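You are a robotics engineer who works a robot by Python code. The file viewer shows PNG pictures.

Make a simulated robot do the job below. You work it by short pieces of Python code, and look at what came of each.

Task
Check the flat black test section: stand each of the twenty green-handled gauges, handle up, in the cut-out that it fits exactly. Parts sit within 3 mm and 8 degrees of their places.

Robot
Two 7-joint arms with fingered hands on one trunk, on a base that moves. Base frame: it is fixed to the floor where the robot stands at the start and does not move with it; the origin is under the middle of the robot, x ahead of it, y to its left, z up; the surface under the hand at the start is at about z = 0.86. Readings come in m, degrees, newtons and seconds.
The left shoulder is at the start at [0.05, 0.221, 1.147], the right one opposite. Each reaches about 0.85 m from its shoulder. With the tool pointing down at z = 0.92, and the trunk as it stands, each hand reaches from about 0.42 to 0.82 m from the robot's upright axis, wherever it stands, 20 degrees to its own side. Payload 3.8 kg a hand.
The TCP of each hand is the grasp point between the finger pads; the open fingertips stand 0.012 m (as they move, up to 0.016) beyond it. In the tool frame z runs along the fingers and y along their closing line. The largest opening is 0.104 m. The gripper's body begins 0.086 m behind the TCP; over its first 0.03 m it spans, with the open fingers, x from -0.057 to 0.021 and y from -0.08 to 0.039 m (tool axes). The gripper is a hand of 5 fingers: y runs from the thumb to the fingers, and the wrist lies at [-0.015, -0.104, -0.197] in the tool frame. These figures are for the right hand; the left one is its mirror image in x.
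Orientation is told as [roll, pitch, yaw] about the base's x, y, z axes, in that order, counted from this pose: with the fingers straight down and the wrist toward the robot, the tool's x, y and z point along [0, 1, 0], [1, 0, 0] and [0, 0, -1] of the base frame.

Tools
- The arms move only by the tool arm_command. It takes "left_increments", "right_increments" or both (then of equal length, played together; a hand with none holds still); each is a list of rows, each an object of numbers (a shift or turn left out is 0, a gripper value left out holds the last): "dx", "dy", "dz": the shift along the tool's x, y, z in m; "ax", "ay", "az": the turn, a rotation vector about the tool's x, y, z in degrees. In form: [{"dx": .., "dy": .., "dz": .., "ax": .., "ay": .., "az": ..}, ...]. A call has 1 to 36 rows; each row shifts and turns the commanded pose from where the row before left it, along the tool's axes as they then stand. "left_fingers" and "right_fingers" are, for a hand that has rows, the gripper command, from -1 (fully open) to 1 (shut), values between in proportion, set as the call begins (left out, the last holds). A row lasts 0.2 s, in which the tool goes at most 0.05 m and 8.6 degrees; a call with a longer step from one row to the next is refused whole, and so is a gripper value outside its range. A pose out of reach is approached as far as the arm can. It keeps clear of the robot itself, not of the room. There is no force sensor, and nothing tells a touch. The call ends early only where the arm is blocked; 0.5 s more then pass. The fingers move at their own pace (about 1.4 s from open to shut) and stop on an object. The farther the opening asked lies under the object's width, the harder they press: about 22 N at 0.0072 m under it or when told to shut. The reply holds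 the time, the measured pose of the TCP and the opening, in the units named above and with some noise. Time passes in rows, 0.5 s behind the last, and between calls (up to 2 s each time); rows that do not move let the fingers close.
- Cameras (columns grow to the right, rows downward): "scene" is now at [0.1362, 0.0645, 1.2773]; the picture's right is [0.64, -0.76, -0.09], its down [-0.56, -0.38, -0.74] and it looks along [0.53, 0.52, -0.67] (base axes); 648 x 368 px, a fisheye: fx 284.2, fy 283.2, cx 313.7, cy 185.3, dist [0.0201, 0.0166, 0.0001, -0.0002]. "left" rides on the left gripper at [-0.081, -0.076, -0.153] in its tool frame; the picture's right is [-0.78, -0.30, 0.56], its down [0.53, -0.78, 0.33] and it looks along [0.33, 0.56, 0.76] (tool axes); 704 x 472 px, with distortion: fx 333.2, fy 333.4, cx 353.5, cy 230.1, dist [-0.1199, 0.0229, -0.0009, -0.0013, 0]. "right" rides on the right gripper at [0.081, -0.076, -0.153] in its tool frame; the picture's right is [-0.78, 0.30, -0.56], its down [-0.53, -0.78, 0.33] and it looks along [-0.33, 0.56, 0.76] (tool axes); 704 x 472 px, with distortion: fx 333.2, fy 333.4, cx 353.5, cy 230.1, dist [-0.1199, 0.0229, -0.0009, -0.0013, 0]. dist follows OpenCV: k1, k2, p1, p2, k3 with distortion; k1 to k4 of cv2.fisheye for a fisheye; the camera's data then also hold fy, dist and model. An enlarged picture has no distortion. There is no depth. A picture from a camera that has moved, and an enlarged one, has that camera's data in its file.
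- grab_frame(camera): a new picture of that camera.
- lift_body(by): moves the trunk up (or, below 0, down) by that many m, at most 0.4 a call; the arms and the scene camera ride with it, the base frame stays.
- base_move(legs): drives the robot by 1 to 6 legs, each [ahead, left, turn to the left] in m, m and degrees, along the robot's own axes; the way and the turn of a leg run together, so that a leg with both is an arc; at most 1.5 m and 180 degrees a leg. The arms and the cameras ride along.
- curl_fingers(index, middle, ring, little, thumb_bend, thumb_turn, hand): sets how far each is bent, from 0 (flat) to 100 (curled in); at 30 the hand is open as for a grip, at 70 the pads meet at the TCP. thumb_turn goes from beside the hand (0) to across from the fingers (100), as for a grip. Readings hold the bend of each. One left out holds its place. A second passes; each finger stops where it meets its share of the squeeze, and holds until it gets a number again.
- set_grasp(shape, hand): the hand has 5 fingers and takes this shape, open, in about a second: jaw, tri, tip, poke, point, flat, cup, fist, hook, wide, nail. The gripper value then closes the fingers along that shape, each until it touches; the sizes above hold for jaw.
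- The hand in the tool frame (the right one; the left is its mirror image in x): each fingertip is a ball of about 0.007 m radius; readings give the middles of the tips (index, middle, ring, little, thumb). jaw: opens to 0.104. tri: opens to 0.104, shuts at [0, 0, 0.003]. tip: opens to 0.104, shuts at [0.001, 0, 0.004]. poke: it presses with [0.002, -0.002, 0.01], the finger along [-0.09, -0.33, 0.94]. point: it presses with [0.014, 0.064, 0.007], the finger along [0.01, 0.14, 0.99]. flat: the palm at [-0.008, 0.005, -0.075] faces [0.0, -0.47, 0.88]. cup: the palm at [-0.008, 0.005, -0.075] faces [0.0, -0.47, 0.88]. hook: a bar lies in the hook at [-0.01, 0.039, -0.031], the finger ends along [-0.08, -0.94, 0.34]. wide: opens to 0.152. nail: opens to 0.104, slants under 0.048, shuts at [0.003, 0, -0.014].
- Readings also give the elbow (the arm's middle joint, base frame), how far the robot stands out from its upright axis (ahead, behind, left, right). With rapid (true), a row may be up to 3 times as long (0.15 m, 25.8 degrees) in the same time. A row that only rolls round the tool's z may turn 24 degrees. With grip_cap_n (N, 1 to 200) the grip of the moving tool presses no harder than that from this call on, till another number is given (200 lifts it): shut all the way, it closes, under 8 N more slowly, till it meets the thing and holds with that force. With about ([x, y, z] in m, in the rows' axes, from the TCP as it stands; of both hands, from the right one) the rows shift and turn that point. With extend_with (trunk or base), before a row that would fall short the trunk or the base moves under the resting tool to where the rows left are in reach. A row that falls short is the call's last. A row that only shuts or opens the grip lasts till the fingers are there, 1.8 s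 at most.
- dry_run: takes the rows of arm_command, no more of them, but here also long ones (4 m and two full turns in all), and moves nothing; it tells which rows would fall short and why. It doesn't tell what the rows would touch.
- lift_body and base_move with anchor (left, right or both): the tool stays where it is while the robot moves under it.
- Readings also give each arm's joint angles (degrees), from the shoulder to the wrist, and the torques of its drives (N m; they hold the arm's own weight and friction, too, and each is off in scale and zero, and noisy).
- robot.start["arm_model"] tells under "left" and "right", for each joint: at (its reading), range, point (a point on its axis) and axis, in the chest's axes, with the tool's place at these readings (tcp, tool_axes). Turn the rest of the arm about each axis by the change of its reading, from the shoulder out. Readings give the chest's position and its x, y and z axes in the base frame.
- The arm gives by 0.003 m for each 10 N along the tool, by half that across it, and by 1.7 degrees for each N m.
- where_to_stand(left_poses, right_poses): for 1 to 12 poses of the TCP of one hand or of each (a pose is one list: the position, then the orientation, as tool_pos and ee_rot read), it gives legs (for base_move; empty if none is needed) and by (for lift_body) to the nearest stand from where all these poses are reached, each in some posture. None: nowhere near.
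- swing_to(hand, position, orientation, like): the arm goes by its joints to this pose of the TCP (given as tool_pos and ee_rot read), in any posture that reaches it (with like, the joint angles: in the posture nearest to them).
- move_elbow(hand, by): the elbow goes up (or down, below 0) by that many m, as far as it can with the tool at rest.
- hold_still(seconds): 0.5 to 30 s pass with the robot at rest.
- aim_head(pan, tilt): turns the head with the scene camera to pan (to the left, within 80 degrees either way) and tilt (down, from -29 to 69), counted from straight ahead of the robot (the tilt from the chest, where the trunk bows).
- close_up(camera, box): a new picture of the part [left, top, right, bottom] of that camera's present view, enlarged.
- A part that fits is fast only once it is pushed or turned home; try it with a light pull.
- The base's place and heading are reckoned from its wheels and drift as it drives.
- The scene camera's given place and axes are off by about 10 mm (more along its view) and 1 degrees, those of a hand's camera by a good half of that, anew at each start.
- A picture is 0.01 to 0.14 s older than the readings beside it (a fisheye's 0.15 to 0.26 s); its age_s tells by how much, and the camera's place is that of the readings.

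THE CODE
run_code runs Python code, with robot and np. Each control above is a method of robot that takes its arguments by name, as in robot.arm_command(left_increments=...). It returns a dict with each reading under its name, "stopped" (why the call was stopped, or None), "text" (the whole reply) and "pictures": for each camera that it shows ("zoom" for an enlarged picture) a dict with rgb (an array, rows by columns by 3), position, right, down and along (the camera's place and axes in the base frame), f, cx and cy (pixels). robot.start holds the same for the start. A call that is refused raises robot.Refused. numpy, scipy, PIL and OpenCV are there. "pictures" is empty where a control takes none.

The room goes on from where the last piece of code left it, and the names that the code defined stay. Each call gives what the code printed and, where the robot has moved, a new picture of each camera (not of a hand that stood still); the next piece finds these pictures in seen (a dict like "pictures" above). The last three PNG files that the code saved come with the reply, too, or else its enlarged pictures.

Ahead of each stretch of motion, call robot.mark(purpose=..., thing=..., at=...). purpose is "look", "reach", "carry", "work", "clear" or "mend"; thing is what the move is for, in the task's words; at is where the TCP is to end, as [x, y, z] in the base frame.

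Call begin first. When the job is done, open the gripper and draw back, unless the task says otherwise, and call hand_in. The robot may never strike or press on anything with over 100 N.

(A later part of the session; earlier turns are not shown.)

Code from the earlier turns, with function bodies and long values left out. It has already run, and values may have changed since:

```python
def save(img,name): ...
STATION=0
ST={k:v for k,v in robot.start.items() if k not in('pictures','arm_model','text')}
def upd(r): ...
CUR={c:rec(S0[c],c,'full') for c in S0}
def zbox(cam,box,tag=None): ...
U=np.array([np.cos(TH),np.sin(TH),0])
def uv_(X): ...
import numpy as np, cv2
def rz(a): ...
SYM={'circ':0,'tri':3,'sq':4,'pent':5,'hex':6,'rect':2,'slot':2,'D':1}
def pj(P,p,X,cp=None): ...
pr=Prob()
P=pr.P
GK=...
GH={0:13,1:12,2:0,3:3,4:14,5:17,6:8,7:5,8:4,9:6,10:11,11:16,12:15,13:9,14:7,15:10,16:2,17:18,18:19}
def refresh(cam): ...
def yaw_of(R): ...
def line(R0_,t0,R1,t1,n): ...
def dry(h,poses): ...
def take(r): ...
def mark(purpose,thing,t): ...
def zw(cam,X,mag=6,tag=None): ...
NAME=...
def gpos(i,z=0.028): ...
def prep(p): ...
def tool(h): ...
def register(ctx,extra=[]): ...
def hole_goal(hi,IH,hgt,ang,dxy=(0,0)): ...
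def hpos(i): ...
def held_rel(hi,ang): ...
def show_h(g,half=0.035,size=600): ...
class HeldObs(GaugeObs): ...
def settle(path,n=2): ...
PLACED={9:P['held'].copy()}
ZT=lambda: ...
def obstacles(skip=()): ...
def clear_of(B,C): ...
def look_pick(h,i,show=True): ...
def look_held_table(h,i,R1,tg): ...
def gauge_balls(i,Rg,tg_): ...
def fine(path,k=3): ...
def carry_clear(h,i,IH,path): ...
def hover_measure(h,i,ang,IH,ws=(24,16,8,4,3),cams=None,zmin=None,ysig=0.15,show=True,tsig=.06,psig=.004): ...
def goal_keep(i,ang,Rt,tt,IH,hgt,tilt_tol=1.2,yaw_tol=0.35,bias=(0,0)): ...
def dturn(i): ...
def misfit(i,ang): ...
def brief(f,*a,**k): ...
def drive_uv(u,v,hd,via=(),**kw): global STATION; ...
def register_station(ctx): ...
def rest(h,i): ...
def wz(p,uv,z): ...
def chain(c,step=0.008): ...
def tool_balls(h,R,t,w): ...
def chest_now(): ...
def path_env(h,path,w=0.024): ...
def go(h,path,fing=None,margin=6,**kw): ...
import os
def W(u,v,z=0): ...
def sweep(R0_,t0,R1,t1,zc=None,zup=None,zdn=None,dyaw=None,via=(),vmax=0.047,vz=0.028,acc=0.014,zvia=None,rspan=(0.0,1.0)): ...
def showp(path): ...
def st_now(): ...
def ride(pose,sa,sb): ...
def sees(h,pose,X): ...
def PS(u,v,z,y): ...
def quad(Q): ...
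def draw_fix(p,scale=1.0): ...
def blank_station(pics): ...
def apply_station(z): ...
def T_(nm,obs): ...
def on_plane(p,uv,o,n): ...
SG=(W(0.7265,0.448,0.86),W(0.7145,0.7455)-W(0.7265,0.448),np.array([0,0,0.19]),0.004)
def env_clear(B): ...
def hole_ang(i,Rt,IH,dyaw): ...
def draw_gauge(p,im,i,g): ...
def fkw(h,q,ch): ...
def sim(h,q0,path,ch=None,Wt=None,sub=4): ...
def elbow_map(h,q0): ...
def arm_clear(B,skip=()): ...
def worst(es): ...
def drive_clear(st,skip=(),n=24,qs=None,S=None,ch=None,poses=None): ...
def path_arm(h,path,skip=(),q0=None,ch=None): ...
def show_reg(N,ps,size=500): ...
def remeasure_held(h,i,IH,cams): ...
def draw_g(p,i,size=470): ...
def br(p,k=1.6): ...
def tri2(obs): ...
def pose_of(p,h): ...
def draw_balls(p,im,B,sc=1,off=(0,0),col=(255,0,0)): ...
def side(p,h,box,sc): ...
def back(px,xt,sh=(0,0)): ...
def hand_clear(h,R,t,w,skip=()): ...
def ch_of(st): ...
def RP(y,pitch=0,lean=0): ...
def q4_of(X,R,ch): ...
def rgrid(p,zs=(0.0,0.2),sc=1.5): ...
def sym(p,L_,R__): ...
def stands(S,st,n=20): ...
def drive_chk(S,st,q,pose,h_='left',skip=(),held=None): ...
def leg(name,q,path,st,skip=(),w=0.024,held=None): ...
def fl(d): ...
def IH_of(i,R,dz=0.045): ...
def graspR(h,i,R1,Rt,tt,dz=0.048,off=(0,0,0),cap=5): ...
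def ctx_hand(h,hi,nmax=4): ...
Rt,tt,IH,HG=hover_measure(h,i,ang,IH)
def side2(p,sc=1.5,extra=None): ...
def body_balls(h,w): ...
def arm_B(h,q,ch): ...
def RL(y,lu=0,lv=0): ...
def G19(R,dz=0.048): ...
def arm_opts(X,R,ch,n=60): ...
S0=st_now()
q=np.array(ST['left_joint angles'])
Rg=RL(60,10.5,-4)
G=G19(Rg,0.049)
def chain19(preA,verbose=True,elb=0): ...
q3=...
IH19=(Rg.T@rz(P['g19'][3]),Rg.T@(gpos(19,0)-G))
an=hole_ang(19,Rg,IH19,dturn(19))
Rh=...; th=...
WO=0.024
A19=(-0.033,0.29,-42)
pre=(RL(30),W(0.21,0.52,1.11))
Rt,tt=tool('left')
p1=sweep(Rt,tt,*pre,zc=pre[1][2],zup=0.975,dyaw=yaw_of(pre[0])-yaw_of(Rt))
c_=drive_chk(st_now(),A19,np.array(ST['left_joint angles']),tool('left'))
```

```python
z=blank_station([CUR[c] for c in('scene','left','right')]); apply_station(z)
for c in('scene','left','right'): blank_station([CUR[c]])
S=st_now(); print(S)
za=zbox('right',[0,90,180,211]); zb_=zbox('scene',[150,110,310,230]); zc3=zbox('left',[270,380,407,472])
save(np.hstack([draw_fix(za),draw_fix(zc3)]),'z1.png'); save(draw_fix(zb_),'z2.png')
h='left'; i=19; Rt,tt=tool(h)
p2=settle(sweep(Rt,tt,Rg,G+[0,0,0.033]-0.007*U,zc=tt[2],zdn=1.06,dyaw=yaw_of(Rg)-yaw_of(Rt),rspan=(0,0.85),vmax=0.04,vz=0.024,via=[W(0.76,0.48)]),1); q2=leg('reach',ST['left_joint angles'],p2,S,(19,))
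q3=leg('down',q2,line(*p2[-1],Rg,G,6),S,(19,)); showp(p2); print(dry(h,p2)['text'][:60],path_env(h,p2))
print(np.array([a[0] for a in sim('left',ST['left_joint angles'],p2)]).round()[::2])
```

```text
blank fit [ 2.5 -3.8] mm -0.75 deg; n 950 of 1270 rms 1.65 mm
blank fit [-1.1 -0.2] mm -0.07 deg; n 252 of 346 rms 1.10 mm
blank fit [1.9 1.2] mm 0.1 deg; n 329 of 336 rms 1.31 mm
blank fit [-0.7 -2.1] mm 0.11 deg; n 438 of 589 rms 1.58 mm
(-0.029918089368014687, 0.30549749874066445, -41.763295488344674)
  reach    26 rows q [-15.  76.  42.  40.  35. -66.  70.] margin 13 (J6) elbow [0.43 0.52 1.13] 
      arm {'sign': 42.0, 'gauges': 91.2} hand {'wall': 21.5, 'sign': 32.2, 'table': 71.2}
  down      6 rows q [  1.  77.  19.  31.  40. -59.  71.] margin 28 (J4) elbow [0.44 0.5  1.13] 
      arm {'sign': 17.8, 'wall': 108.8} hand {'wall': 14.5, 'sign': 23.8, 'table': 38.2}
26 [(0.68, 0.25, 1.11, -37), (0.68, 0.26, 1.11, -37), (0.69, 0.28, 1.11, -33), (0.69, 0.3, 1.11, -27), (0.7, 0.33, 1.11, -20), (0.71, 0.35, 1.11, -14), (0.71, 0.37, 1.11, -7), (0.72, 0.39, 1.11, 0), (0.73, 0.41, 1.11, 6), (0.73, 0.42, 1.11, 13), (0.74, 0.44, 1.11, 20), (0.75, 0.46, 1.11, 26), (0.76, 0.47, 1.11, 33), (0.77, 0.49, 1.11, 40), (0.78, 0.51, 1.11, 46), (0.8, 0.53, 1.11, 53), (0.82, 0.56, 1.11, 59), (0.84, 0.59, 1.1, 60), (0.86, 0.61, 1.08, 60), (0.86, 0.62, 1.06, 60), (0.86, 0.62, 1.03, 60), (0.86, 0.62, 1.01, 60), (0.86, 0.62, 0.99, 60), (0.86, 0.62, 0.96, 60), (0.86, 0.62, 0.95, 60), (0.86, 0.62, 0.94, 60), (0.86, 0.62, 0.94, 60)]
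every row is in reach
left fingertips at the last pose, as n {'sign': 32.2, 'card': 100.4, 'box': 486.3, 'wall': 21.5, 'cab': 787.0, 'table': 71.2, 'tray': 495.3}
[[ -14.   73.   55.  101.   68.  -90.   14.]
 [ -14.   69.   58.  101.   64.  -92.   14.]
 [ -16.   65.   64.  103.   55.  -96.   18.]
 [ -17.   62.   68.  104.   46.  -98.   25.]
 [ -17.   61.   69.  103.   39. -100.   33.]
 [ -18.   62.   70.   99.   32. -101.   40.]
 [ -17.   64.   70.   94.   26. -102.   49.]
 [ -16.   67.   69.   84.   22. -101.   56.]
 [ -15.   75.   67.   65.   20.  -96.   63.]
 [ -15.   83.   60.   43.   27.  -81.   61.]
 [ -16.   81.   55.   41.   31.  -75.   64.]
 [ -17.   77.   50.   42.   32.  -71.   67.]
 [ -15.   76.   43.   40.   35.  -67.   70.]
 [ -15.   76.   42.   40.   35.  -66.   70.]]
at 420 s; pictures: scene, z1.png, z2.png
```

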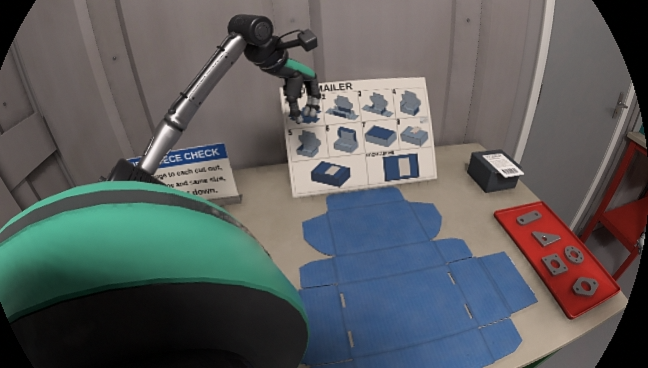

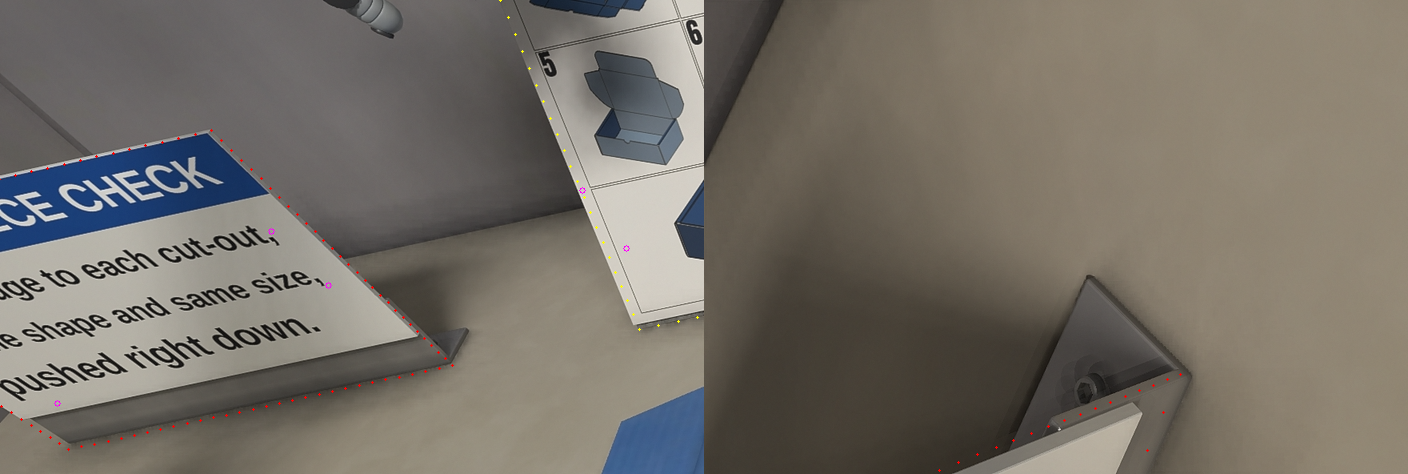

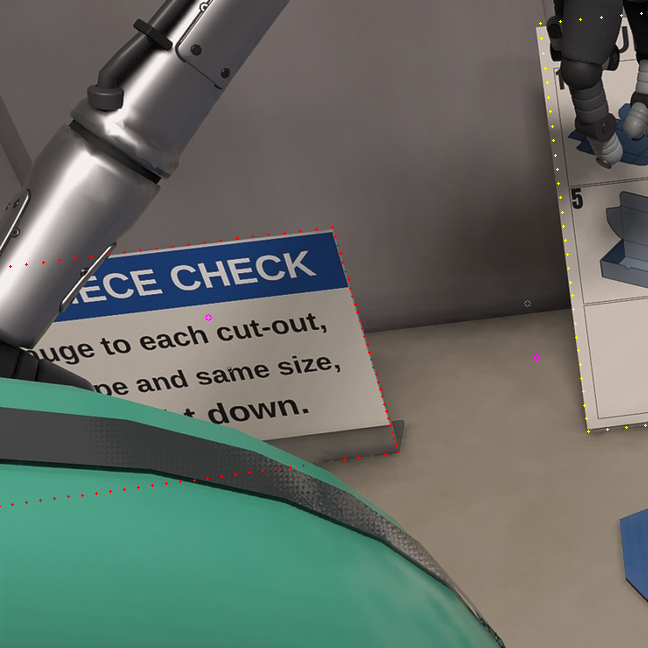

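```python
for f in os.listdir('.'):
    if f.endswith('.png'): os.remove(f)
p2=settle(sweep(Rt,tt,Rg,G+[0,0,0.033]-0.008*U,zc=tt[2],zdn=0.95,dyaw=yaw_of(Rg)-yaw_of(Rt),rspan=(0,0.8),vmax=0.036,vz=0.022,acc=0.01,via=[W(0.76,0.48)]),1); q2=leg('reach',ST['left_joint angles'],p2,S,(19,))
e=path_env(h,p2); pa=path_arm(h,p2,(19,))[0]; showp(p2[12:]); assert e['sign']>20 and e['wall']>18 and min(pa.values())>25
mark('reach',NAME[19],G); go(h,p2)
Rt,tt,o=look_pick(h,i,True)
print('hand',env_clear(tool_balls(h,Rt,tt,ST['left_width'])),'arm',fl(arm_clear(arm_B(h,np.array(ST['left_joint angles']),chest_now()),(19,))))
```

```text
reach    27 rows q [-10.  74.  43.  41.  29. -67.  68.] margin 11 (J6) elbow [0.43 0.52 1.12] 
      arm {'sign': 42.1, 'gauges': 92.6} hand {'wall': 22.5, 'sign': 31.3, 'table': 71.2}
15 [(0.75, 0.45, 1.11, 29), (0.75, 0.47, 1.11, 35), (0.76, 0.48, 1.11, 42), (0.77, 0.5, 1.1, 48), (0.79, 0.53, 1.1, 55), (0.81, 0.55, 1.08, 59), (0.82, 0.57, 1.07, 60), (0.83, 0.58, 1.05, 60), (0.84, 0.59, 1.03, 60), (0.85, 0.6, 1.01, 60), (0.86, 0.61, 0.99, 60), (0.86, 0.61, 0.97, 60), (0.86, 0.61, 0.96, 60), (0.86, 0.62, 0.95, 60), (0.86, 0.62, 0.94, 60), (0.86, 0.62, 0.94, 60)]
  reach note: nearest fixture wall 22.5
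  left 27 rows t=425.1 stop=None err [2.6 0.4 1.6] w 0.0255 q [-10.  74.  43.  40.  30. -67.  68.]
  handle in tool frame [ 2.1  3.  43.1] view [-1.  -0.8  0.3 -0.4  1.1 -0.5] rms 0.60 144 / 159
hand {'sign': 32.9, 'card': 178.6, 'box': 744.8, 'wall': 21.1, 'cab': 821.7, 'table': 72.9, 'tray': 780.0} arm {'sign': 43.4, 'card': 203.7, 'box': 726.7}
at 425 s; pictures: scene, left, a.png
```

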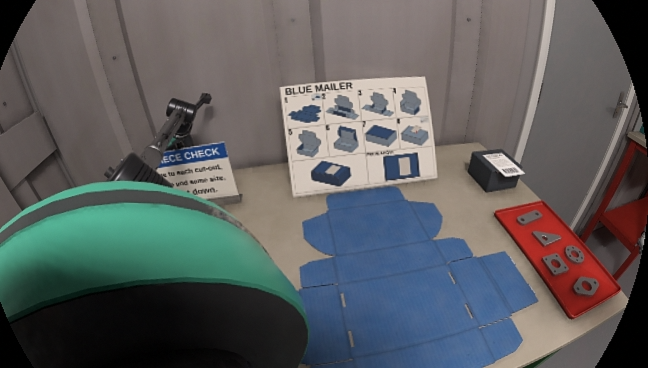

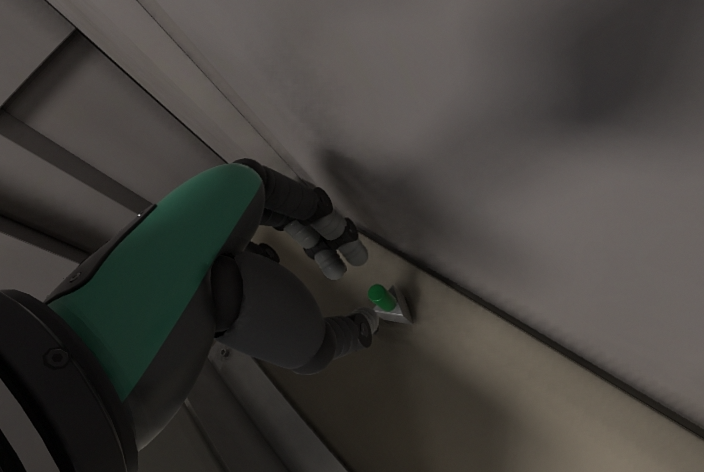

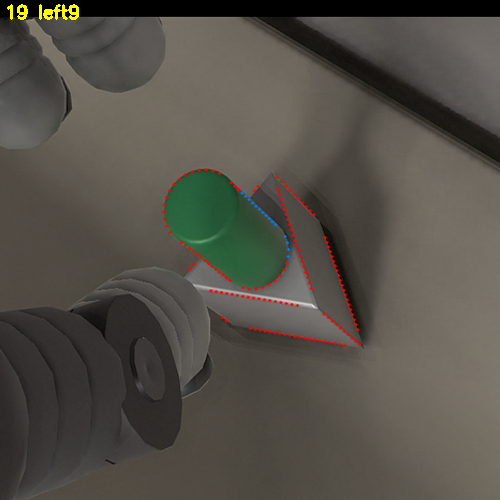

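```python
os.remove('a.png')
p=o.p; g=p['rgb'].mean(2)
zq=zbox('left',[380,230,560,351]); prep(zq); g=cv2.GaussianBlur(zq['rgb'].astype(np.float32).mean(2),(0,0),1)
for x in(200,400,600):
    col=g[:,x]; ys=np.arange(len(col)); uu=np.array([uv_(wz(zq,(x,y),0.86))[0,0] for y in ys]); m=(uu>0.9)&(uu<0.92)
    print(x,[(round(a,4),int(b)) for a,b in zip(uu[m][::5],col[m][::5])])
zs9=zbox('scene',[120,70,250,200]); prep(zs9)
im=side2(zs9,1.4); 
for x,y in pj(P,zs9,np.linspace(quad(SG)[2],quad(SG)[3],40)): cv2.circle(im,(int(x*1.4),int(y*1.4)),1,(0,255,255),-1)
save(im,'z1.png')
R1=Rg; tg=G19(Rg,0.049); q3=leg('down',ST['left_joint angles'],line(Rt,tt,R1,tg,5),st_now(),(19,))
print([round(float(clear_of(tool_balls(h,R,t,0.025),obstacles([j for j in GK if j!=19]))[0])*1000,1) for R,t in fine(line(Rt,tt,R1,tg,5),2)])
```

```text
200 [(np.float64(0.92), 54), (np.float64(0.919), 53), (np.float64(0.918), 51), (np.float64(0.9171), 49), (np.float64(0.9161), 50), (np.float64(0.9152), 48), (np.float64(0.9142), 47), (np.float64(0.9133), 42), (np.float64(0.9124), 26), (np.float64(0.9114), 8), (np.float64(0.9105), 7), (np.float64(0.9096), 7), (np.float64(0.9086), 8), (np.float64(0.9077), 28), (np.float64(0.9068), 45), (np.float64(0.9059), 59), (np.float64(0.905), 62), (np.float64(0.9041), 63), (np.float64(0.9032), 63), (np.float64(0.9023), 64), (np.float64(0.9014), 65), (np.float64(0.9005), 66)]
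400 [(np.float64(0.9199), 79), (np.float64(0.9191), 76), (np.float64(0.9182), 75), (np.float64(0.9173), 72), (np.float64(0.9165), 69), (np.float64(0.9156), 69), (np.float64(0.9148), 63), (np.float64(0.914), 56), (np.float64(0.9131), 36), (np.float64(0.9123), 30), (np.float64(0.9114), 28), (np.float64(0.9106), 27), (np.float64(0.9098), 27), (np.float64(0.909), 29), (np.float64(0.9081), 49), (np.float64(0.9073), 75), (np.float64(0.9065), 81), (np.float64(0.9057), 82), (np.float64(0.9049), 83), (np.float64(0.9041), 83), (np.float64(0.9033), 84), (np.float64(0.9024), 85), (np.float64(0.9016), 86), (np.float64(0.9008), 87), (np.float64(0.9001), 88)]
600 [(np.float64(0.9199), 82), (np.float64(0.9191), 82), (np.float64(0.9183), 78), (np.float64(0.9176), 74), (np.float64(0.9168), 74), (np.float64(0.916), 69), (np.float64(0.9152), 63), (np.float64(0.9145), 55), (np.float64(0.9137), 32), (np.float64(0.913), 30), (np.float64(0.9122), 30), (np.float64(0.9114), 28), (np.float64(0.9107), 27), (np.float64(0.9099), 28), (np.float64(0.9092), 43), (np.float64(0.9085), 72), (np.float64(0.9077), 84), (np.float64(0.907), 86), (np.float64(0.9062), 87), (np.float64(0.9055), 86), (np.float64(0.9048), 86), (np.float64(0.904), 88), (np.float64(0.9033), 89), (np.float64(0.9026), 89), (np.float64(0.9019), 90), (np.float64(0.9011), 89)]
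[-0.42  0.74  0.53]
  down      5 rows q [  4.  75.  24.  31.  33. -60.  69.] margin 29 (J4) elbow [0.44 0.5  1.12] 
      arm {'sign': 16.7, 'wall': 109.4} hand {'wall': 14.5, 'sign': 23.8, 'table': 38.2}
[21.3, 19.9, 18.5, 15.0, 11.8, 8.3, 6.2, 5.9, 6.6, 6.5, 6.3]
at 425 s; pictures: z1.png
```

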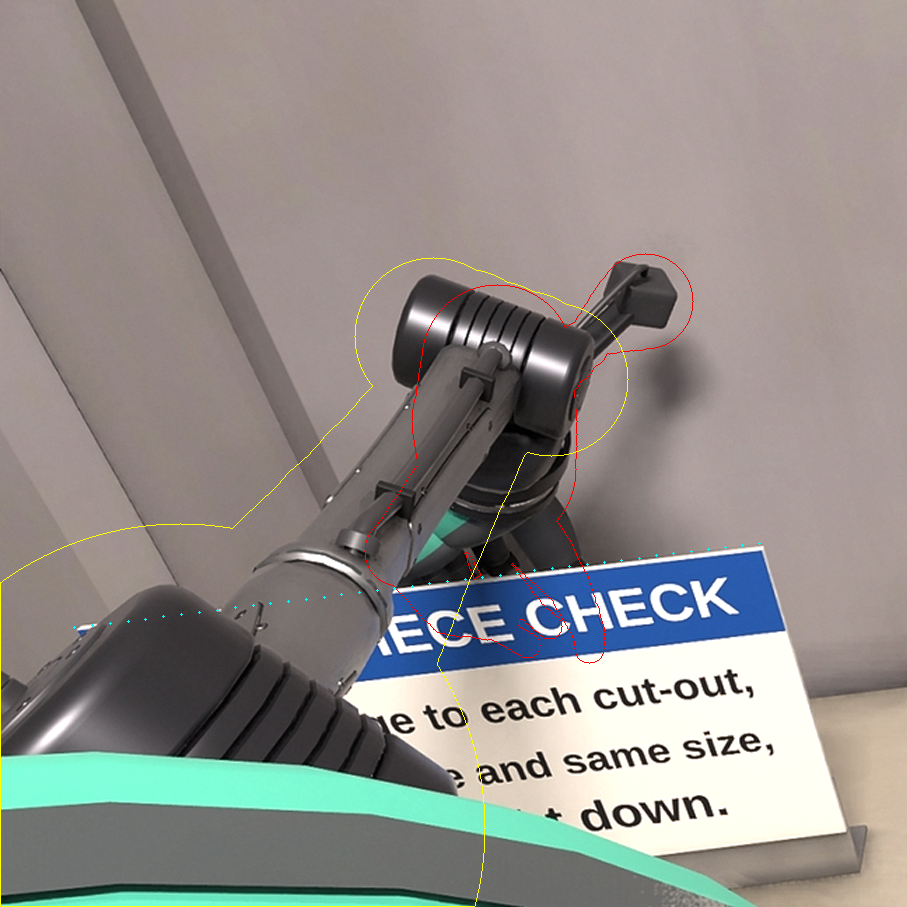

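```python
os.remove('z1.png')
go(h,line(Rt,tt,R1,tg,5))
Rt,tt,o=look_pick(h,i,True); d=Rt.T@(gpos(i,0.045)-tt); print('handle at pad level',(d*1000).round(1))
if np.abs(d[:2]).max()<0.0035:
    r=upd(robot.arm_command(left_increments=[{'dx':0}],left_fingers=1,grip_cap_n=5)); take(r)
    print('  shut t',r['t'],r[h+'_width'],r[h+'_fingertips'][:2],r[h+'_fingertips'][4],r[h+'_bend'])
    Rt,tt,IH,o2=look_held_table(h,i,R1,tt); save(np.hstack([show_h(o,0.04,500),show_h(o2,0.04,500)]),'a.png')
```

```text
reach note: nearest fixture wall 14.5
  left 5 rows t=426.5 stop=None err [ 1.2 -1.2 -0. ] w 0.0255 q [  6.  75.  22.  30.  33. -60.  69.]
  handle in tool frame [1.7 0.2 8.4] view [-0.1 -0.9  0.7 -0.7 -0.4 -0.2] rms 0.64 119 / 136
handle at pad level [0.9 0.4 4.5]
  shut t 428.2 0.0042 [[-0.0085, 0.0069, 0.0047], [0.0079, 0.0083, 0.0039]] [-0.0003, -0.0119, 0.004] [70.0, 69.0, 98.0, 99.0, 67.0, 100.0]
  moved by grip [ 0.6 -0.9 -0. ] [ 1.1 -0.1 -0.4] handle in tool [ 1.3 -0.6  8.5] rms 0.52 92 / 109
at 428 s; pictures: scene, left, a.png
```

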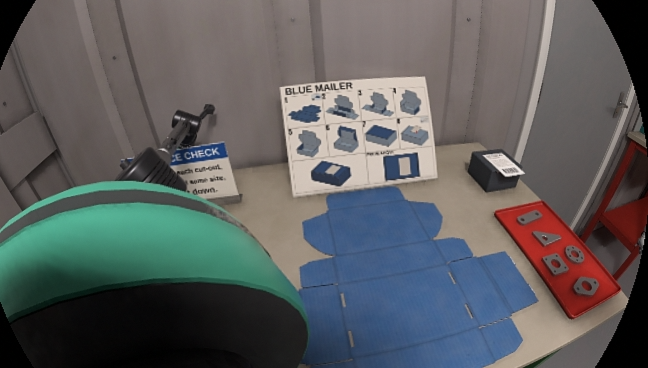

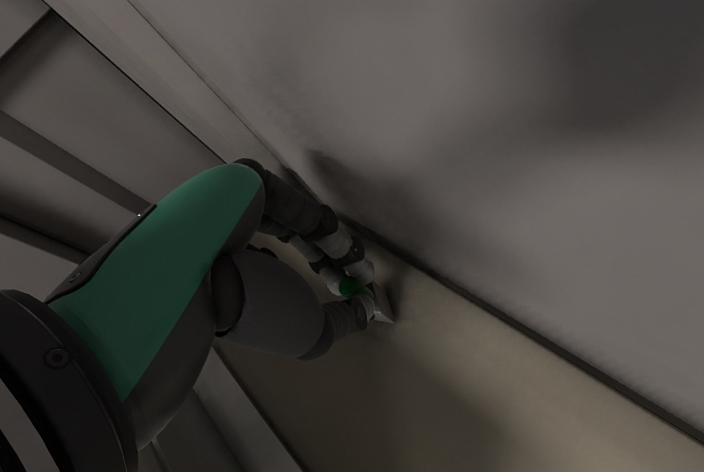

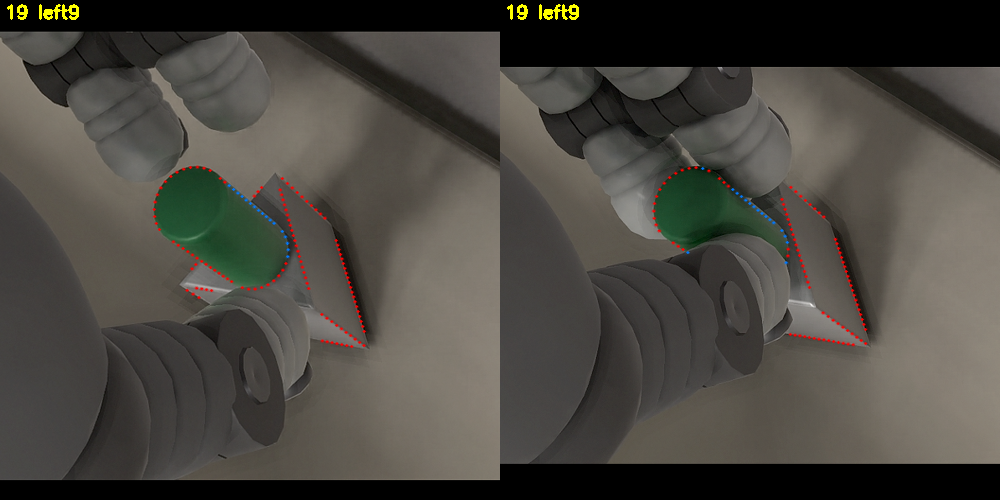

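```python
os.remove('a.png')
S=st_now(); ang=hole_ang(19,Rt,IH,dturn(19))
for B1 in[(-0.045,0.06,24),(-0.045,0.04,27)]:
    Rh,th=hole_goal(1,IH,0.19,ang); c=ride((Rh,th),B1,S); print(B1,'carry pose',uv_(c[1])[0].round(2),round(yaw_of(c[0])-17))
    p4=sweep(Rt,tt,*c,zc=c[1][2],zup=0.975,via=[W(0.775,0.47)],rspan=(0.2,1),dyaw=yaw_of(c[0])-yaw_of(Rt),vmax=0.04,vz=0.025,acc=0.012); q4=leg('back',ST['left_joint angles'],p4,S,(19,),w=0.005)
    eg=worst([env_clear(gauge_balls(19,R@IH[0],t+R@IH[1])) for R,t in fine(p4)]); print('  gauge',fl(eg),'drive',fl(drive_chk(S,B1,q4,c,skip=(19,),held=(19,IH))))
    q5=leg('place',q4,line(Rh,th,*hole_goal(1,IH,-0.024,ang),8),B1,(19,),w=0.004); print('      right cam',sees('right',ride(tool('right'),S,B1),hpos(1)),dry('left',p4)['text'][:40])
showp(p4)
```

```text
(-0.045, 0.06, 24) carry pose [0.69 0.22 1.13] -62
  back     29 rows q [  2.  81.  38.  80.  95. -87. -13.] margin 12 (J6) elbow [0.45 0.51 1.16] 
      arm {'sign': 17.7, 'gauges': 103.0} hand {'wall': 16.5, 'sign': 24.8, 'table': 38.6}
  gauge {'table': 1.9, 'wall': 30.6, 'sign': 35.3} drive {'sign': 89.9, 'card': 120.2, 'cab': 137.4}
  place     8 rows q [ -6.  59.  33.  83.  82. -72. -25.] margin 28 (J6) elbow [-0.06  0.54  1.05] 
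      arm {'cab': 76.9, 'gauges': 143.7} hand {'gauges': 12.3, 'plate': 12.6, 'table': 42.6}
      right cam (181, 163, 0.81) every row is in reach
left fingertips at
(-0.045, 0.04, 27) carry pose [0.7  0.19 1.13] -65
  back     29 rows q [ -4.  93.  29.  73. 110. -76. -19.] margin 11 (J6) elbow [0.45 0.5  1.21] 
      arm {'sign': 17.7, 'gauges': 106.1} hand {'wall': 16.5, 'sign': 24.8, 'table': 38.6}
  gauge {'table': 1.9, 'wall': 30.6, 'sign': 35.8} drive {'sign': 83.7, 'card': 108.6, 'wall': 139.0}
  place     8 rows q [ -5.  74.  15.  76. 101. -59. -28.] margin 38 (J6) elbow [-0.07  0.55  1.11] 
      arm {'cab': 108.6, 'gauges': 143.0} hand {'gauges': 12.3, 'plate': 12.6, 'table': 42.6}
      right cam (194, 156, 0.81) every row is in reach
left fingertips at
29 [(0.87, 0.61, 0.91, 60), (0.87, 0.61, 0.92, 60), (0.87, 0.61, 0.94, 60), (0.87, 0.61, 0.96, 60), (0.87, 0.61, 0.98, 60), (0.87, 0.61, 1.01, 60), (0.86, 0.6, 1.03, 60), (0.85, 0.59, 1.05, 60), (0.84, 0.57, 1.08, 60), (0.83, 0.55, 1.09, 60), (0.81, 0.53, 1.11, 58), (0.79, 0.5, 1.12, 52), (0.78, 0.48, 1.13, 44), (0.77, 0.46, 1.13, 37), (0.76, 0.44, 1.13, 30), (0.76, 0.43, 1.13, 22), (0.75, 0.41, 1.13, 15), (0.74, 0.39, 1.13, 8), (0.74, 0.38, 1.13, 0), (0.73, 0.36, 1.13, -7), (0.73, 0.35, 1.13, -14), (0.73, 0.33, 1.13, -22), (0.72, 0.31, 1.13, -29), (0.72, 0.29, 1.13, -37), (0.71, 0.27, 1.13, -44), (0.71, 0.25, 1.13, -51), (0.71, 0.23, 1.13, -58), (0.7, 0.21, 1.13, -63), (0.7, 0.2, 1.13, -65), (0.7, 0.19, 1.13, -65)]
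at 428 s; pictures: scene
```

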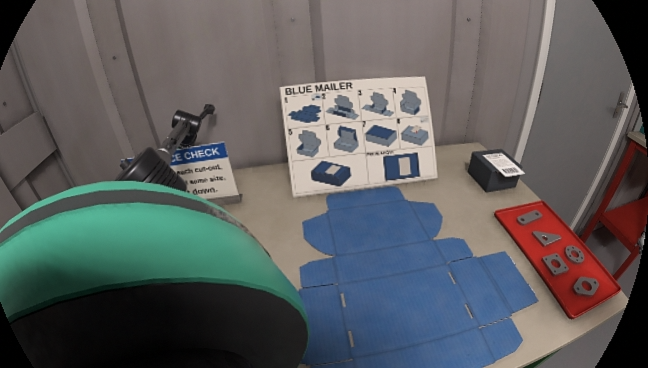

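```python
B1=(-0.045,0.065,23)
Rh,th=hole_goal(1,IH,0.19,ang); c=ride((Rh,th),B1,S)
p4=sweep(Rt,tt,*c,zc=c[1][2],zup=0.955,via=[W(0.775,0.47)],rspan=(0.2,1),dyaw=yaw_of(c[0])-yaw_of(Rt),vmax=0.04,vz=0.024,acc=0.012); q4=leg('back',ST['left_joint angles'],p4,S,(19,),w=0.005)
eg=worst([env_clear(gauge_balls(19,R@IH[0],t+R@IH[1])) for R,t in fine(p4)]); print(fl(eg)); assert eg['sign']>20 and path_env('left',p4,0.005)['sign']>18
mark('carry',NAME[19],hole_goal(1,IH,-0.024,ang)[1]); go('left',p4)
c_=drive_chk(st_now(),B1,np.array(ST['left_joint angles']),tool('left'),skip=(19,),held=(19,IH)); print(fl(c_),ST['left_width']); assert min(c_.values())>40 and ST['left_width']>0.0005
r=drive_uv(*B1); print(st_now(),uv_(tool('left')[1]))
for c in('scene','left','right'): prep(CUR[c])
z=blank_station([CUR[c] for c in('scene','right')]); apply_station(z); s='sta%d'%STATION; pr.prior[s][1][:]=[.005,.005,.008]
ctx=[p for p in [zw('scene',hpos(k),6,('h',k)) for k in(1,19)]+[zw('left',hpos(k),3,('h',k)) for k in(1,10)]+[zw('right',hpos(k),6,('h',k)) for k in(1,19)] if p is not None]
register_station(ctx); save(show_reg(None,[ctx[0],ctx[2],ctx[-2]]),'z1.png')
```

```text
back     28 rows q [  0.  78.  43.  82.  92. -89. -12.] margin 12 (J6) elbow [0.44 0.51 1.14] 
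      arm {'sign': 17.7, 'gauges': 103.1} hand {'wall': 16.5, 'sign': 24.8, 'table': 38.6}
{'table': 1.9, 'wall': 30.6, 'sign': 35.1}
  reach note: nearest fixture wall 14.1
  left 28 rows t=434.2 stop=None err [-4.3  1.1 -1.1] w 0.003 q [ -1.  78.  44.  83.  92. -89. -12.]
{'sign': 94.8, 'cab': 125.7, 'card': 125.9} 0.003
legs [[0.0986, -0.2338, 64.75]] -> [-0.0498  0.0537] 22.2 None t 437.8
(-0.04976552789781676, 0.053655160772002636, 22.19936001913388) [[0.3267 0.66   1.1281]]
blank fit [1.8 1.9] mm 0.76 deg; n 395 of 940 rms 1.32 mm
station 10 [-0.0057 -0.0013 -0.0105] rms 0.26 {'scene': 701, 'left': 468, 'right': 260} [array([-0.5, -0.1,  0.1,  0.7,  0.4, -0.3]), array([-0.5, -0.3, -0.5, -0.2, -0.3, -0.6]), array([-0.5,  2.4,  0.6, -0.5,  0.1,  1.1])]
at 438 s; pictures: scene, right, left, z1.png
```

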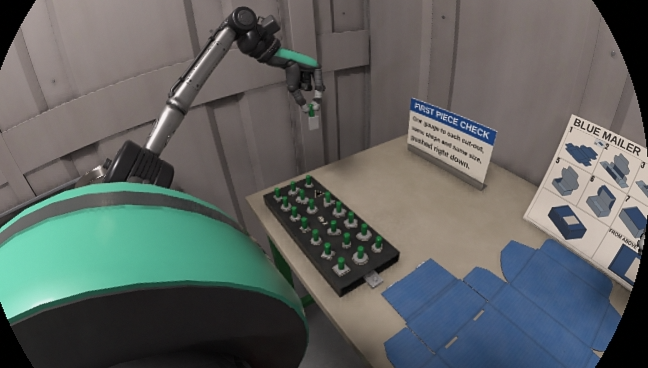

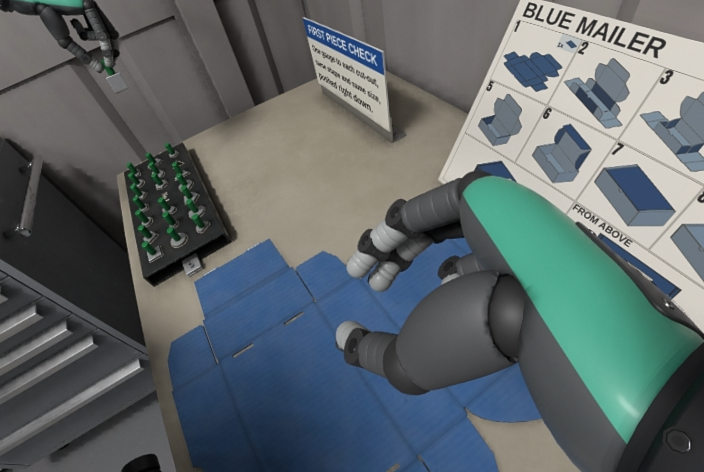

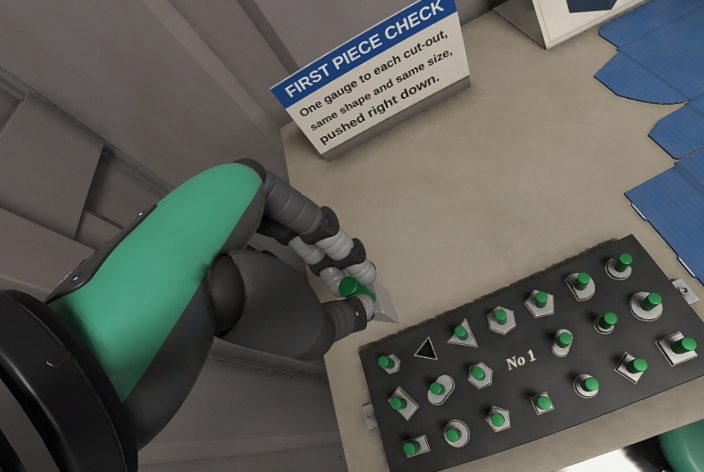

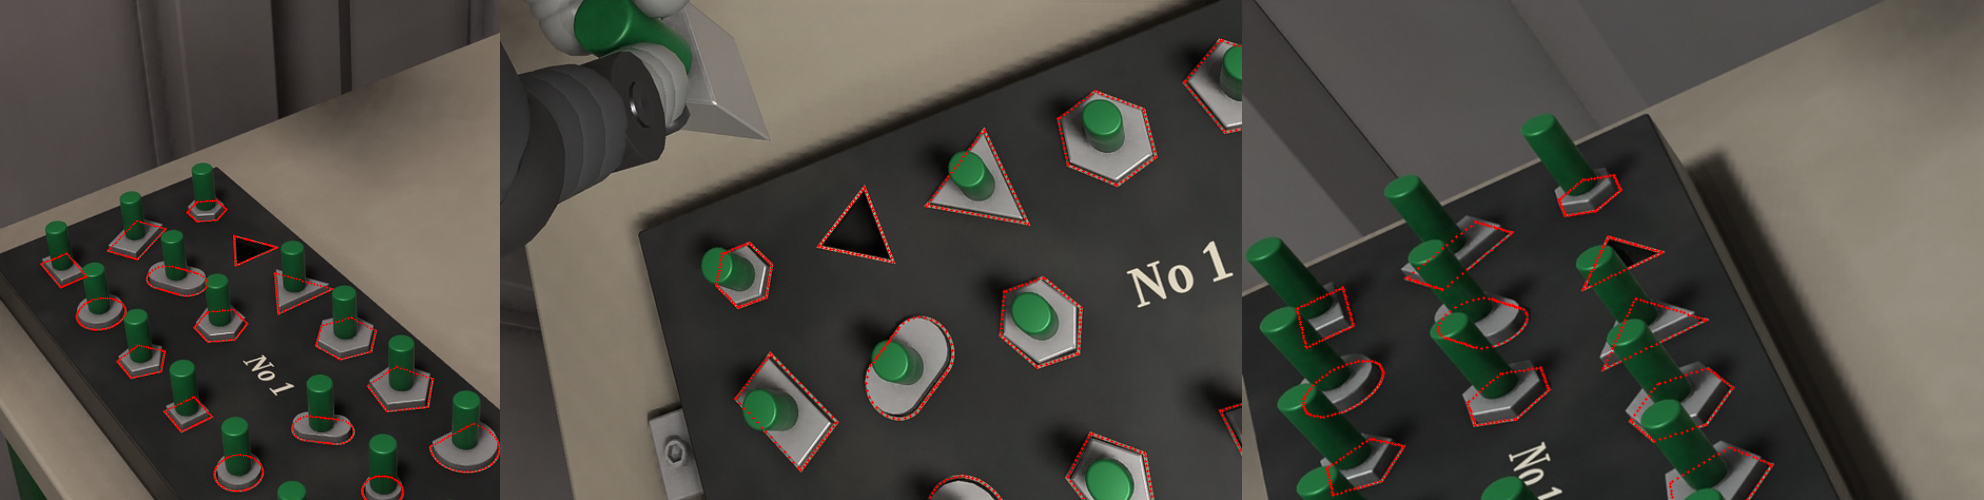

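```python
os.remove('z1.png')
def check_all(ids,cams=('left','scene','right'),hand='left'):
    global HG
    ctx=[p for p in [zw('scene',hpos(k),6,('h',k)) for k in(8,11,15,19)]+[zw('left',hpos(k),3,('h',k)) for k in(8,10,12,15)]+[zw('right',hpos(k),6,('h',k)) for k in(15,19,4)] if p is not None]
    N=register(ctx); print('reg %.2f'%pr.rms,{c:sum(g.n for g in N if g.p['cam']==c) for c in cams}); Rt,tt=tool(hand); out={}; keep=P['held'].copy()
    for i in ids:
        hi=GH[i]; g0=PLACED[i]; per=2*np.pi/SYM[GK[i]] if GK[i]!='circ' else 0; a=P['h%d'%hi][2]; an=a+per*np.round((g0[3]-a)/per) if per else g0[3]
        ps=[p for p in (zw(c,hpos(hi)+[0,0,0.015],6,('in',i)) for c in cams) if p is not None]
        pr.add('held',[P['h%d'%hi][0],P['h%d'%hi][1],P['zs'][0]-ZT()-0.024,an,0,0],[.0005,.0005,.004,1e-9 if GK[i]=='circ' else .03,.02,.02])
        oth=[j for j in PLACED if j!=i and np.linalg.norm(hpos(GH[j])-hpos(hi))<0.1]
        Bw=np.vstack([tool_balls(hand,Rt,tt,ST[hand+'_width'])]+[chain([(hpos(GH[j])+[0,0,0.005],.0068),(hpos(GH[j])+[0,0,0.026],.0068)],.003) for j in oth])
        for w in(10,6,3):
            O=[HeldObs(pr,p,i,GK[i],'held',w,Bw,P['zs'][0]+0.001) for p in ps]; O=[o for o in O if o.n]; pr.solve(O,['held'],it=3)
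        m=held_rel(hi,an); out[i]=(m,O,P['held'].copy()); print('%2d %-32s'%(i,NAME[i]),m.round(1),'rms %.2f'%pr.rms,[(o.p['cam'][0],o.n,o.nvis) for o in O])
    P['held'][:]=keep; return out
CK=check_all([j for j in range(19)])
```

```text
reg 0.62 {'left': 587, 'scene': 1454, 'right': 583}
 0 small rectangular gauge          [ -0.1   0.2 -24.1   0.8   0.1  -0.1] rms 0.62 [('s', 94, 97), ('r', 77, 80)]
 1 largest round gauge              [ -0.1   0.5 -24.2   0.   -0.4  -0.2] rms 0.58 [('s', 107, 107), ('r', 106, 106)]
 2 small hexagonal gauge            [ -0.2   0.2 -24.2  -1.6  -0.   -0.2] rms 0.61 [('s', 103, 103), ('r', 100, 100)]
 3 large hexagonal gauge            [ -0.3   0.3 -24.3  -0.1  -0.2  -0.3] rms 0.49 [('s', 106, 106), ('r', 77, 87)]
 4 second largest round gauge       [ -0.3   0.1 -24.1   0.   -0.3  -0.2] rms 0.63 [('s', 104, 104), ('r', 74, 83)]
 5 second smallest round gauge      [  0.4  -0.2 -24.    0.    0.1  -0.2] rms 0.67 [('s', 102, 102), ('r', 95, 96)]
 6 large oblong gauge               [  0.2   0.5 -24.2  -0.1  -0.2  -0.1] rms 0.57 [('s', 101, 105), ('r', 69, 80)]
 7 large D gauge                    [  0.   -0.1 -24.2  -0.5   0.   -0.1] rms 0.53 [('s', 102, 102), ('r', 90, 94)]
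 8 large pentagonal gauge           [ -0.2   0.1 -24.2  -0.2  -0.2  -0.2] rms 0.49 [('s', 107, 107), ('r', 81, 94)]
 9 small D gauge                    [  0.1  -0.5 -24.2  -1.4  -0.4  -0.4] rms 0.73 [('s', 104, 104), ('r', 100, 105)]
10 smallest round gauge             [  0.4  -0.1 -24.1   0.   -0.2  -0.2] rms 0.70 [('s', 97, 97), ('r', 89, 97)]
11 small square gauge               [  0.   -0.1 -24.1  -0.2  -0.1  -0.2] rms 0.63 [('s', 97, 97), ('r', 88, 90)]
12 small pentagonal gauge           [ -0.1  -0.3 -24.    0.8  -0.1  -0.1] rms 0.59 [('s', 101, 101), ('r', 82, 87)]
13 medium hexagonal gauge           [  0.1   0.1 -24.2   1.4   0.1  -0.2] rms 0.59 [('s', 106, 106), ('r', 98, 104)]
14 large rectangular gauge          [ -0.5  -0.1 -24.1  -0.2  -0.2  -0.2] rms 0.52 [('s', 104, 104), ('r', 77, 79)]
15 small oblong gauge               [ -0.2   0.  -24.1   0.7  -0.3  -0.4] rms 0.68 [('s', 102, 102), ('r', 88, 93)]
16 large triangular gauge           [ -0.1  -0.1 -24.1  -1.2  -0.1  -0.2] rms 0.60 [('s', 90, 104), ('r', 71, 74)]
17 medium square gauge              [  0.1  -0.1 -24.1  -0.3   0.1  -0.5] rms 0.65 [('s', 102, 102), ('r', 97, 103)]
18 large square gauge               [  0.   -0.1 -24.   -0.1  -0.1  -0.1] rms 0.59 [('s', 103, 104), ('r', 107, 107)]
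at 438 s; pictures: 2331_zoom.png, 2332_zoom.png, 2333_zoom.png
```

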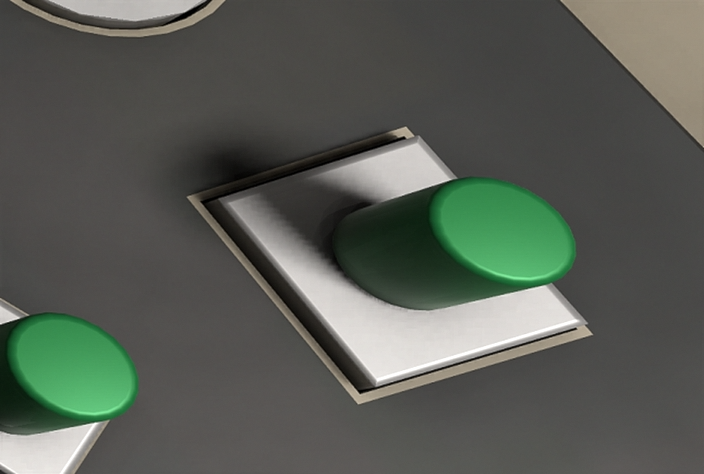

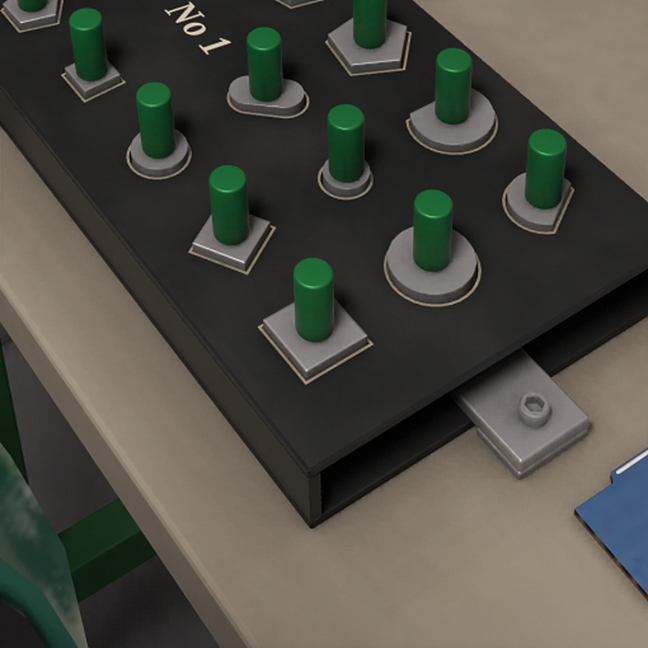

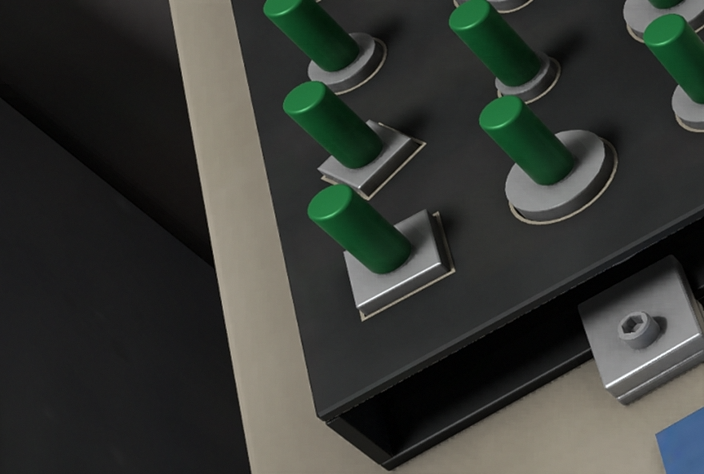

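```python
h='left'; i=19; CTX_IDS=[2,3,9]
for c in('scene','left','right'): refresh(c); prep(CUR[c])
ctx=[p for p in [zw('scene',hpos(k),6,('h',k)) for k in(1,19)]+[zw('left',hpos(k),3,('h',k)) for k in(1,10)]+[zw('right',hpos(k),6,('h',k)) for k in(1,19)] if p is not None]; N=register(ctx); print(pr.rms)
Rt,tt,IH2,O=remeasure_held(h,i,IH,('left','scene','right')); save(np.hstack([show_h(g,0.036,500) for g in O]),'z1.png'); assert pr.rms<1.3; IH=IH2
R1,t1=hole_goal(1,IH,0.0078,ang); path=settle(sweep(Rt,tt,R1,t1,zc=tt[2],zdn=t1[2]+0.06),2)
cc=carry_clear(h,i,IH,path); pa=path_arm(h,path,(19,))[0]; print(cc,fl(pa),yaw_of(R1)-17); assert cc[0]>0.005 and min(pa.values())>40
go(h,path); Rt,tt,IH,HG=hover_measure(h,i,ang,IH); print('  misfit %.2f'%misfit(i,ang))
R1,t1=goal_keep(i,ang,Rt,tt,IH,-0.0247,tilt_tol=0.5,yaw_tol=1.0); print([hand_clear(h,R1,t1,w,(i,)) for w in(0.004,0.018,0.02,0.024)])
```

```text
0.25086021226412414
  in-hand change [-2.4 -1.7  0.5] [ 1.8 -3.  -1.8] rms 0.88 [(110, 113), (86, 133), (107, 119)]
(np.float64(0.0181685117093104), 6) {'cab': 80.8, 'gauges': 174.5, 'plate': 197.1} 1.8162592489454745
  left 12 rows t=440.3 stop=None err [ 0.2  1.2 -0.1] w 0.0026 q [ -8.  58.  39.  86.  81. -74. -25.]
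  reg 0.27 [455, 1064, 470] pred [ 0.22 -0.06  8.19  0.11 -0.15  0.02]
  MEAS [ 0.22 -0.51  7.76  0.77 -0.88  0.41] sd [0.03 0.04 0.06] [0.2 0.1 0.1] rms 0.72 [(106, 113), (116, 123), (90, 104)]
  misfit 0.72
[(np.float64(0.010881903321447943), 6), (np.float64(0.00458026936053969), 6), (np.float64(0.003613727336410565), 6), (np.float64(0.001698056778639748), 6)]
at 440 s; pictures: scene, left, z1.png, a.png
```

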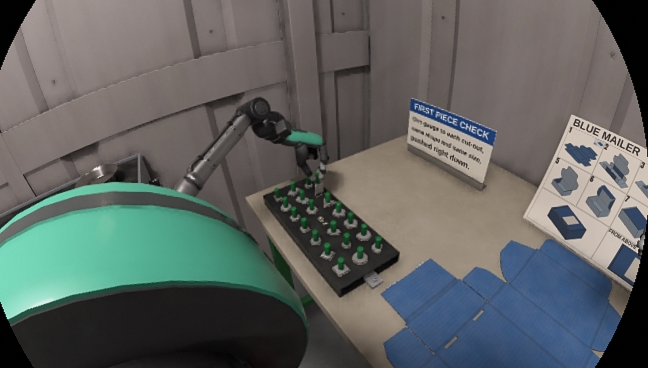

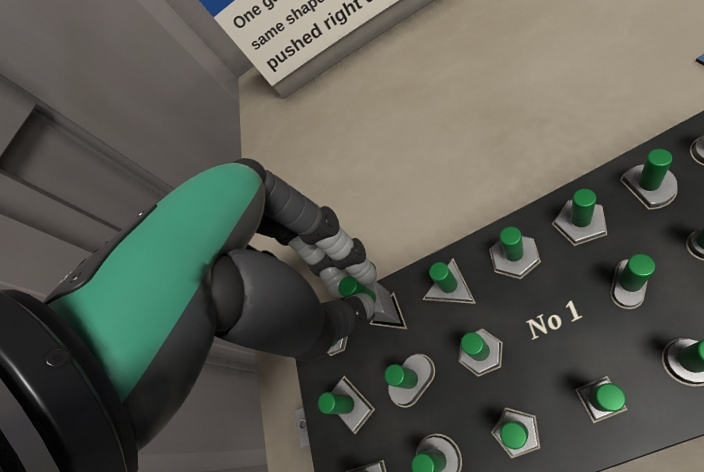

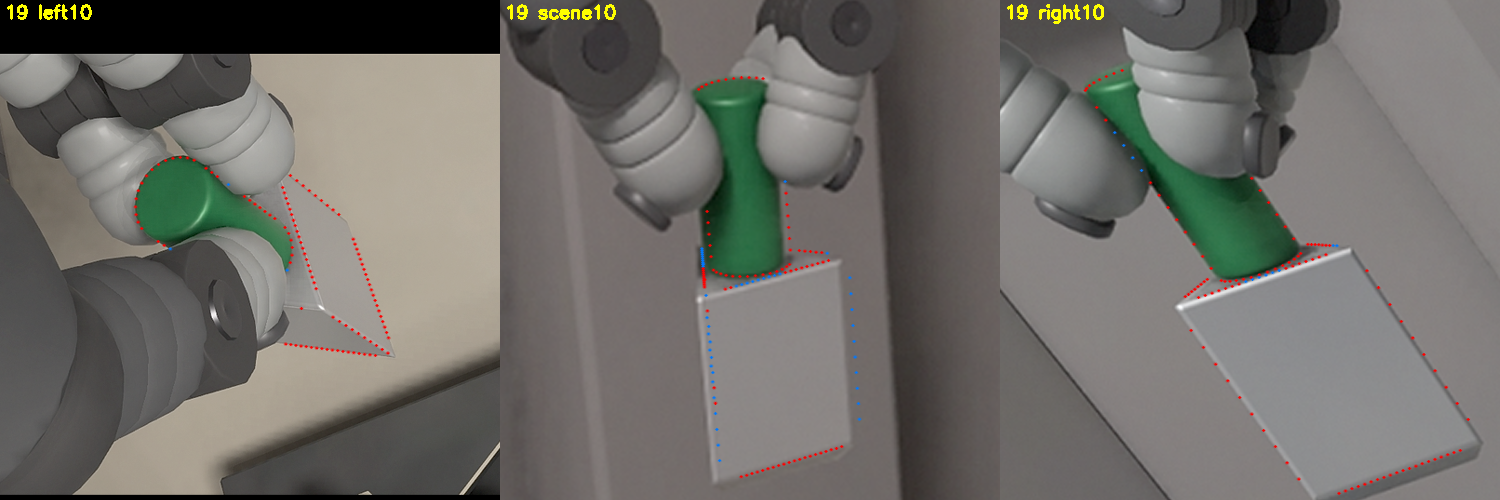

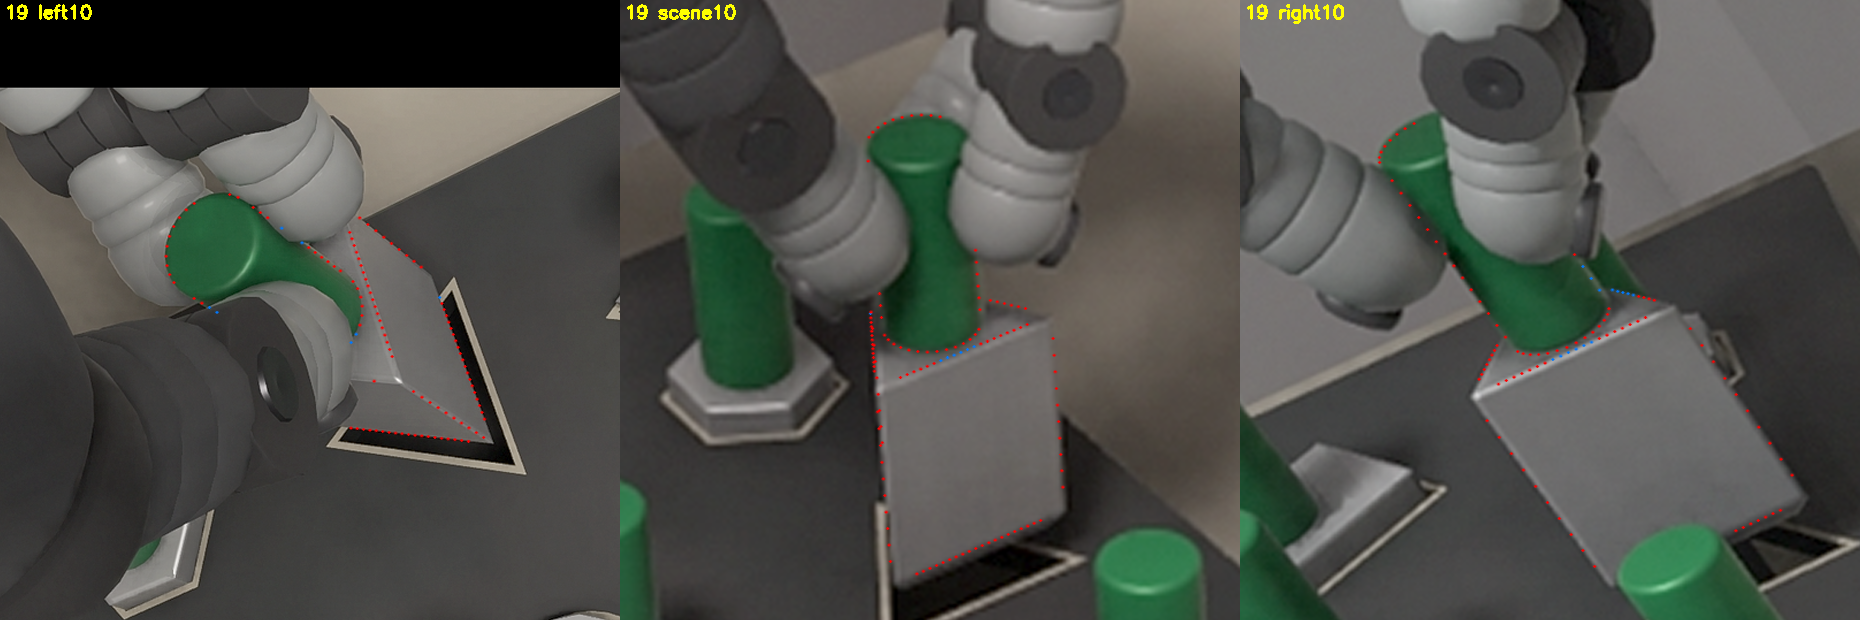

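```python
os.remove('z1.png')
brief(rest,'left',19)
```

```text
MEAS [-0.62  0.45  3.6  -0.05 -0.83  0.36]   0.71
  MEAS [ 0.24 -0.28 -2.24 -0.91 -1.87  0.47]   0.87
  release opening 0.02 clearance (np.float64(0.003354196465223355), 6)
  SEAT 19 [  0.01  -0.42 -24.19  -0.21  -0.18   0.2 ] [(72, 73), (94, 102), (52, 62)] t 445.7
  q [-8.7, 55.1, 37.8, 86.4, 78.8, -70.6, -28.7]
at 446 s; pictures: scene, left, sum.png
```

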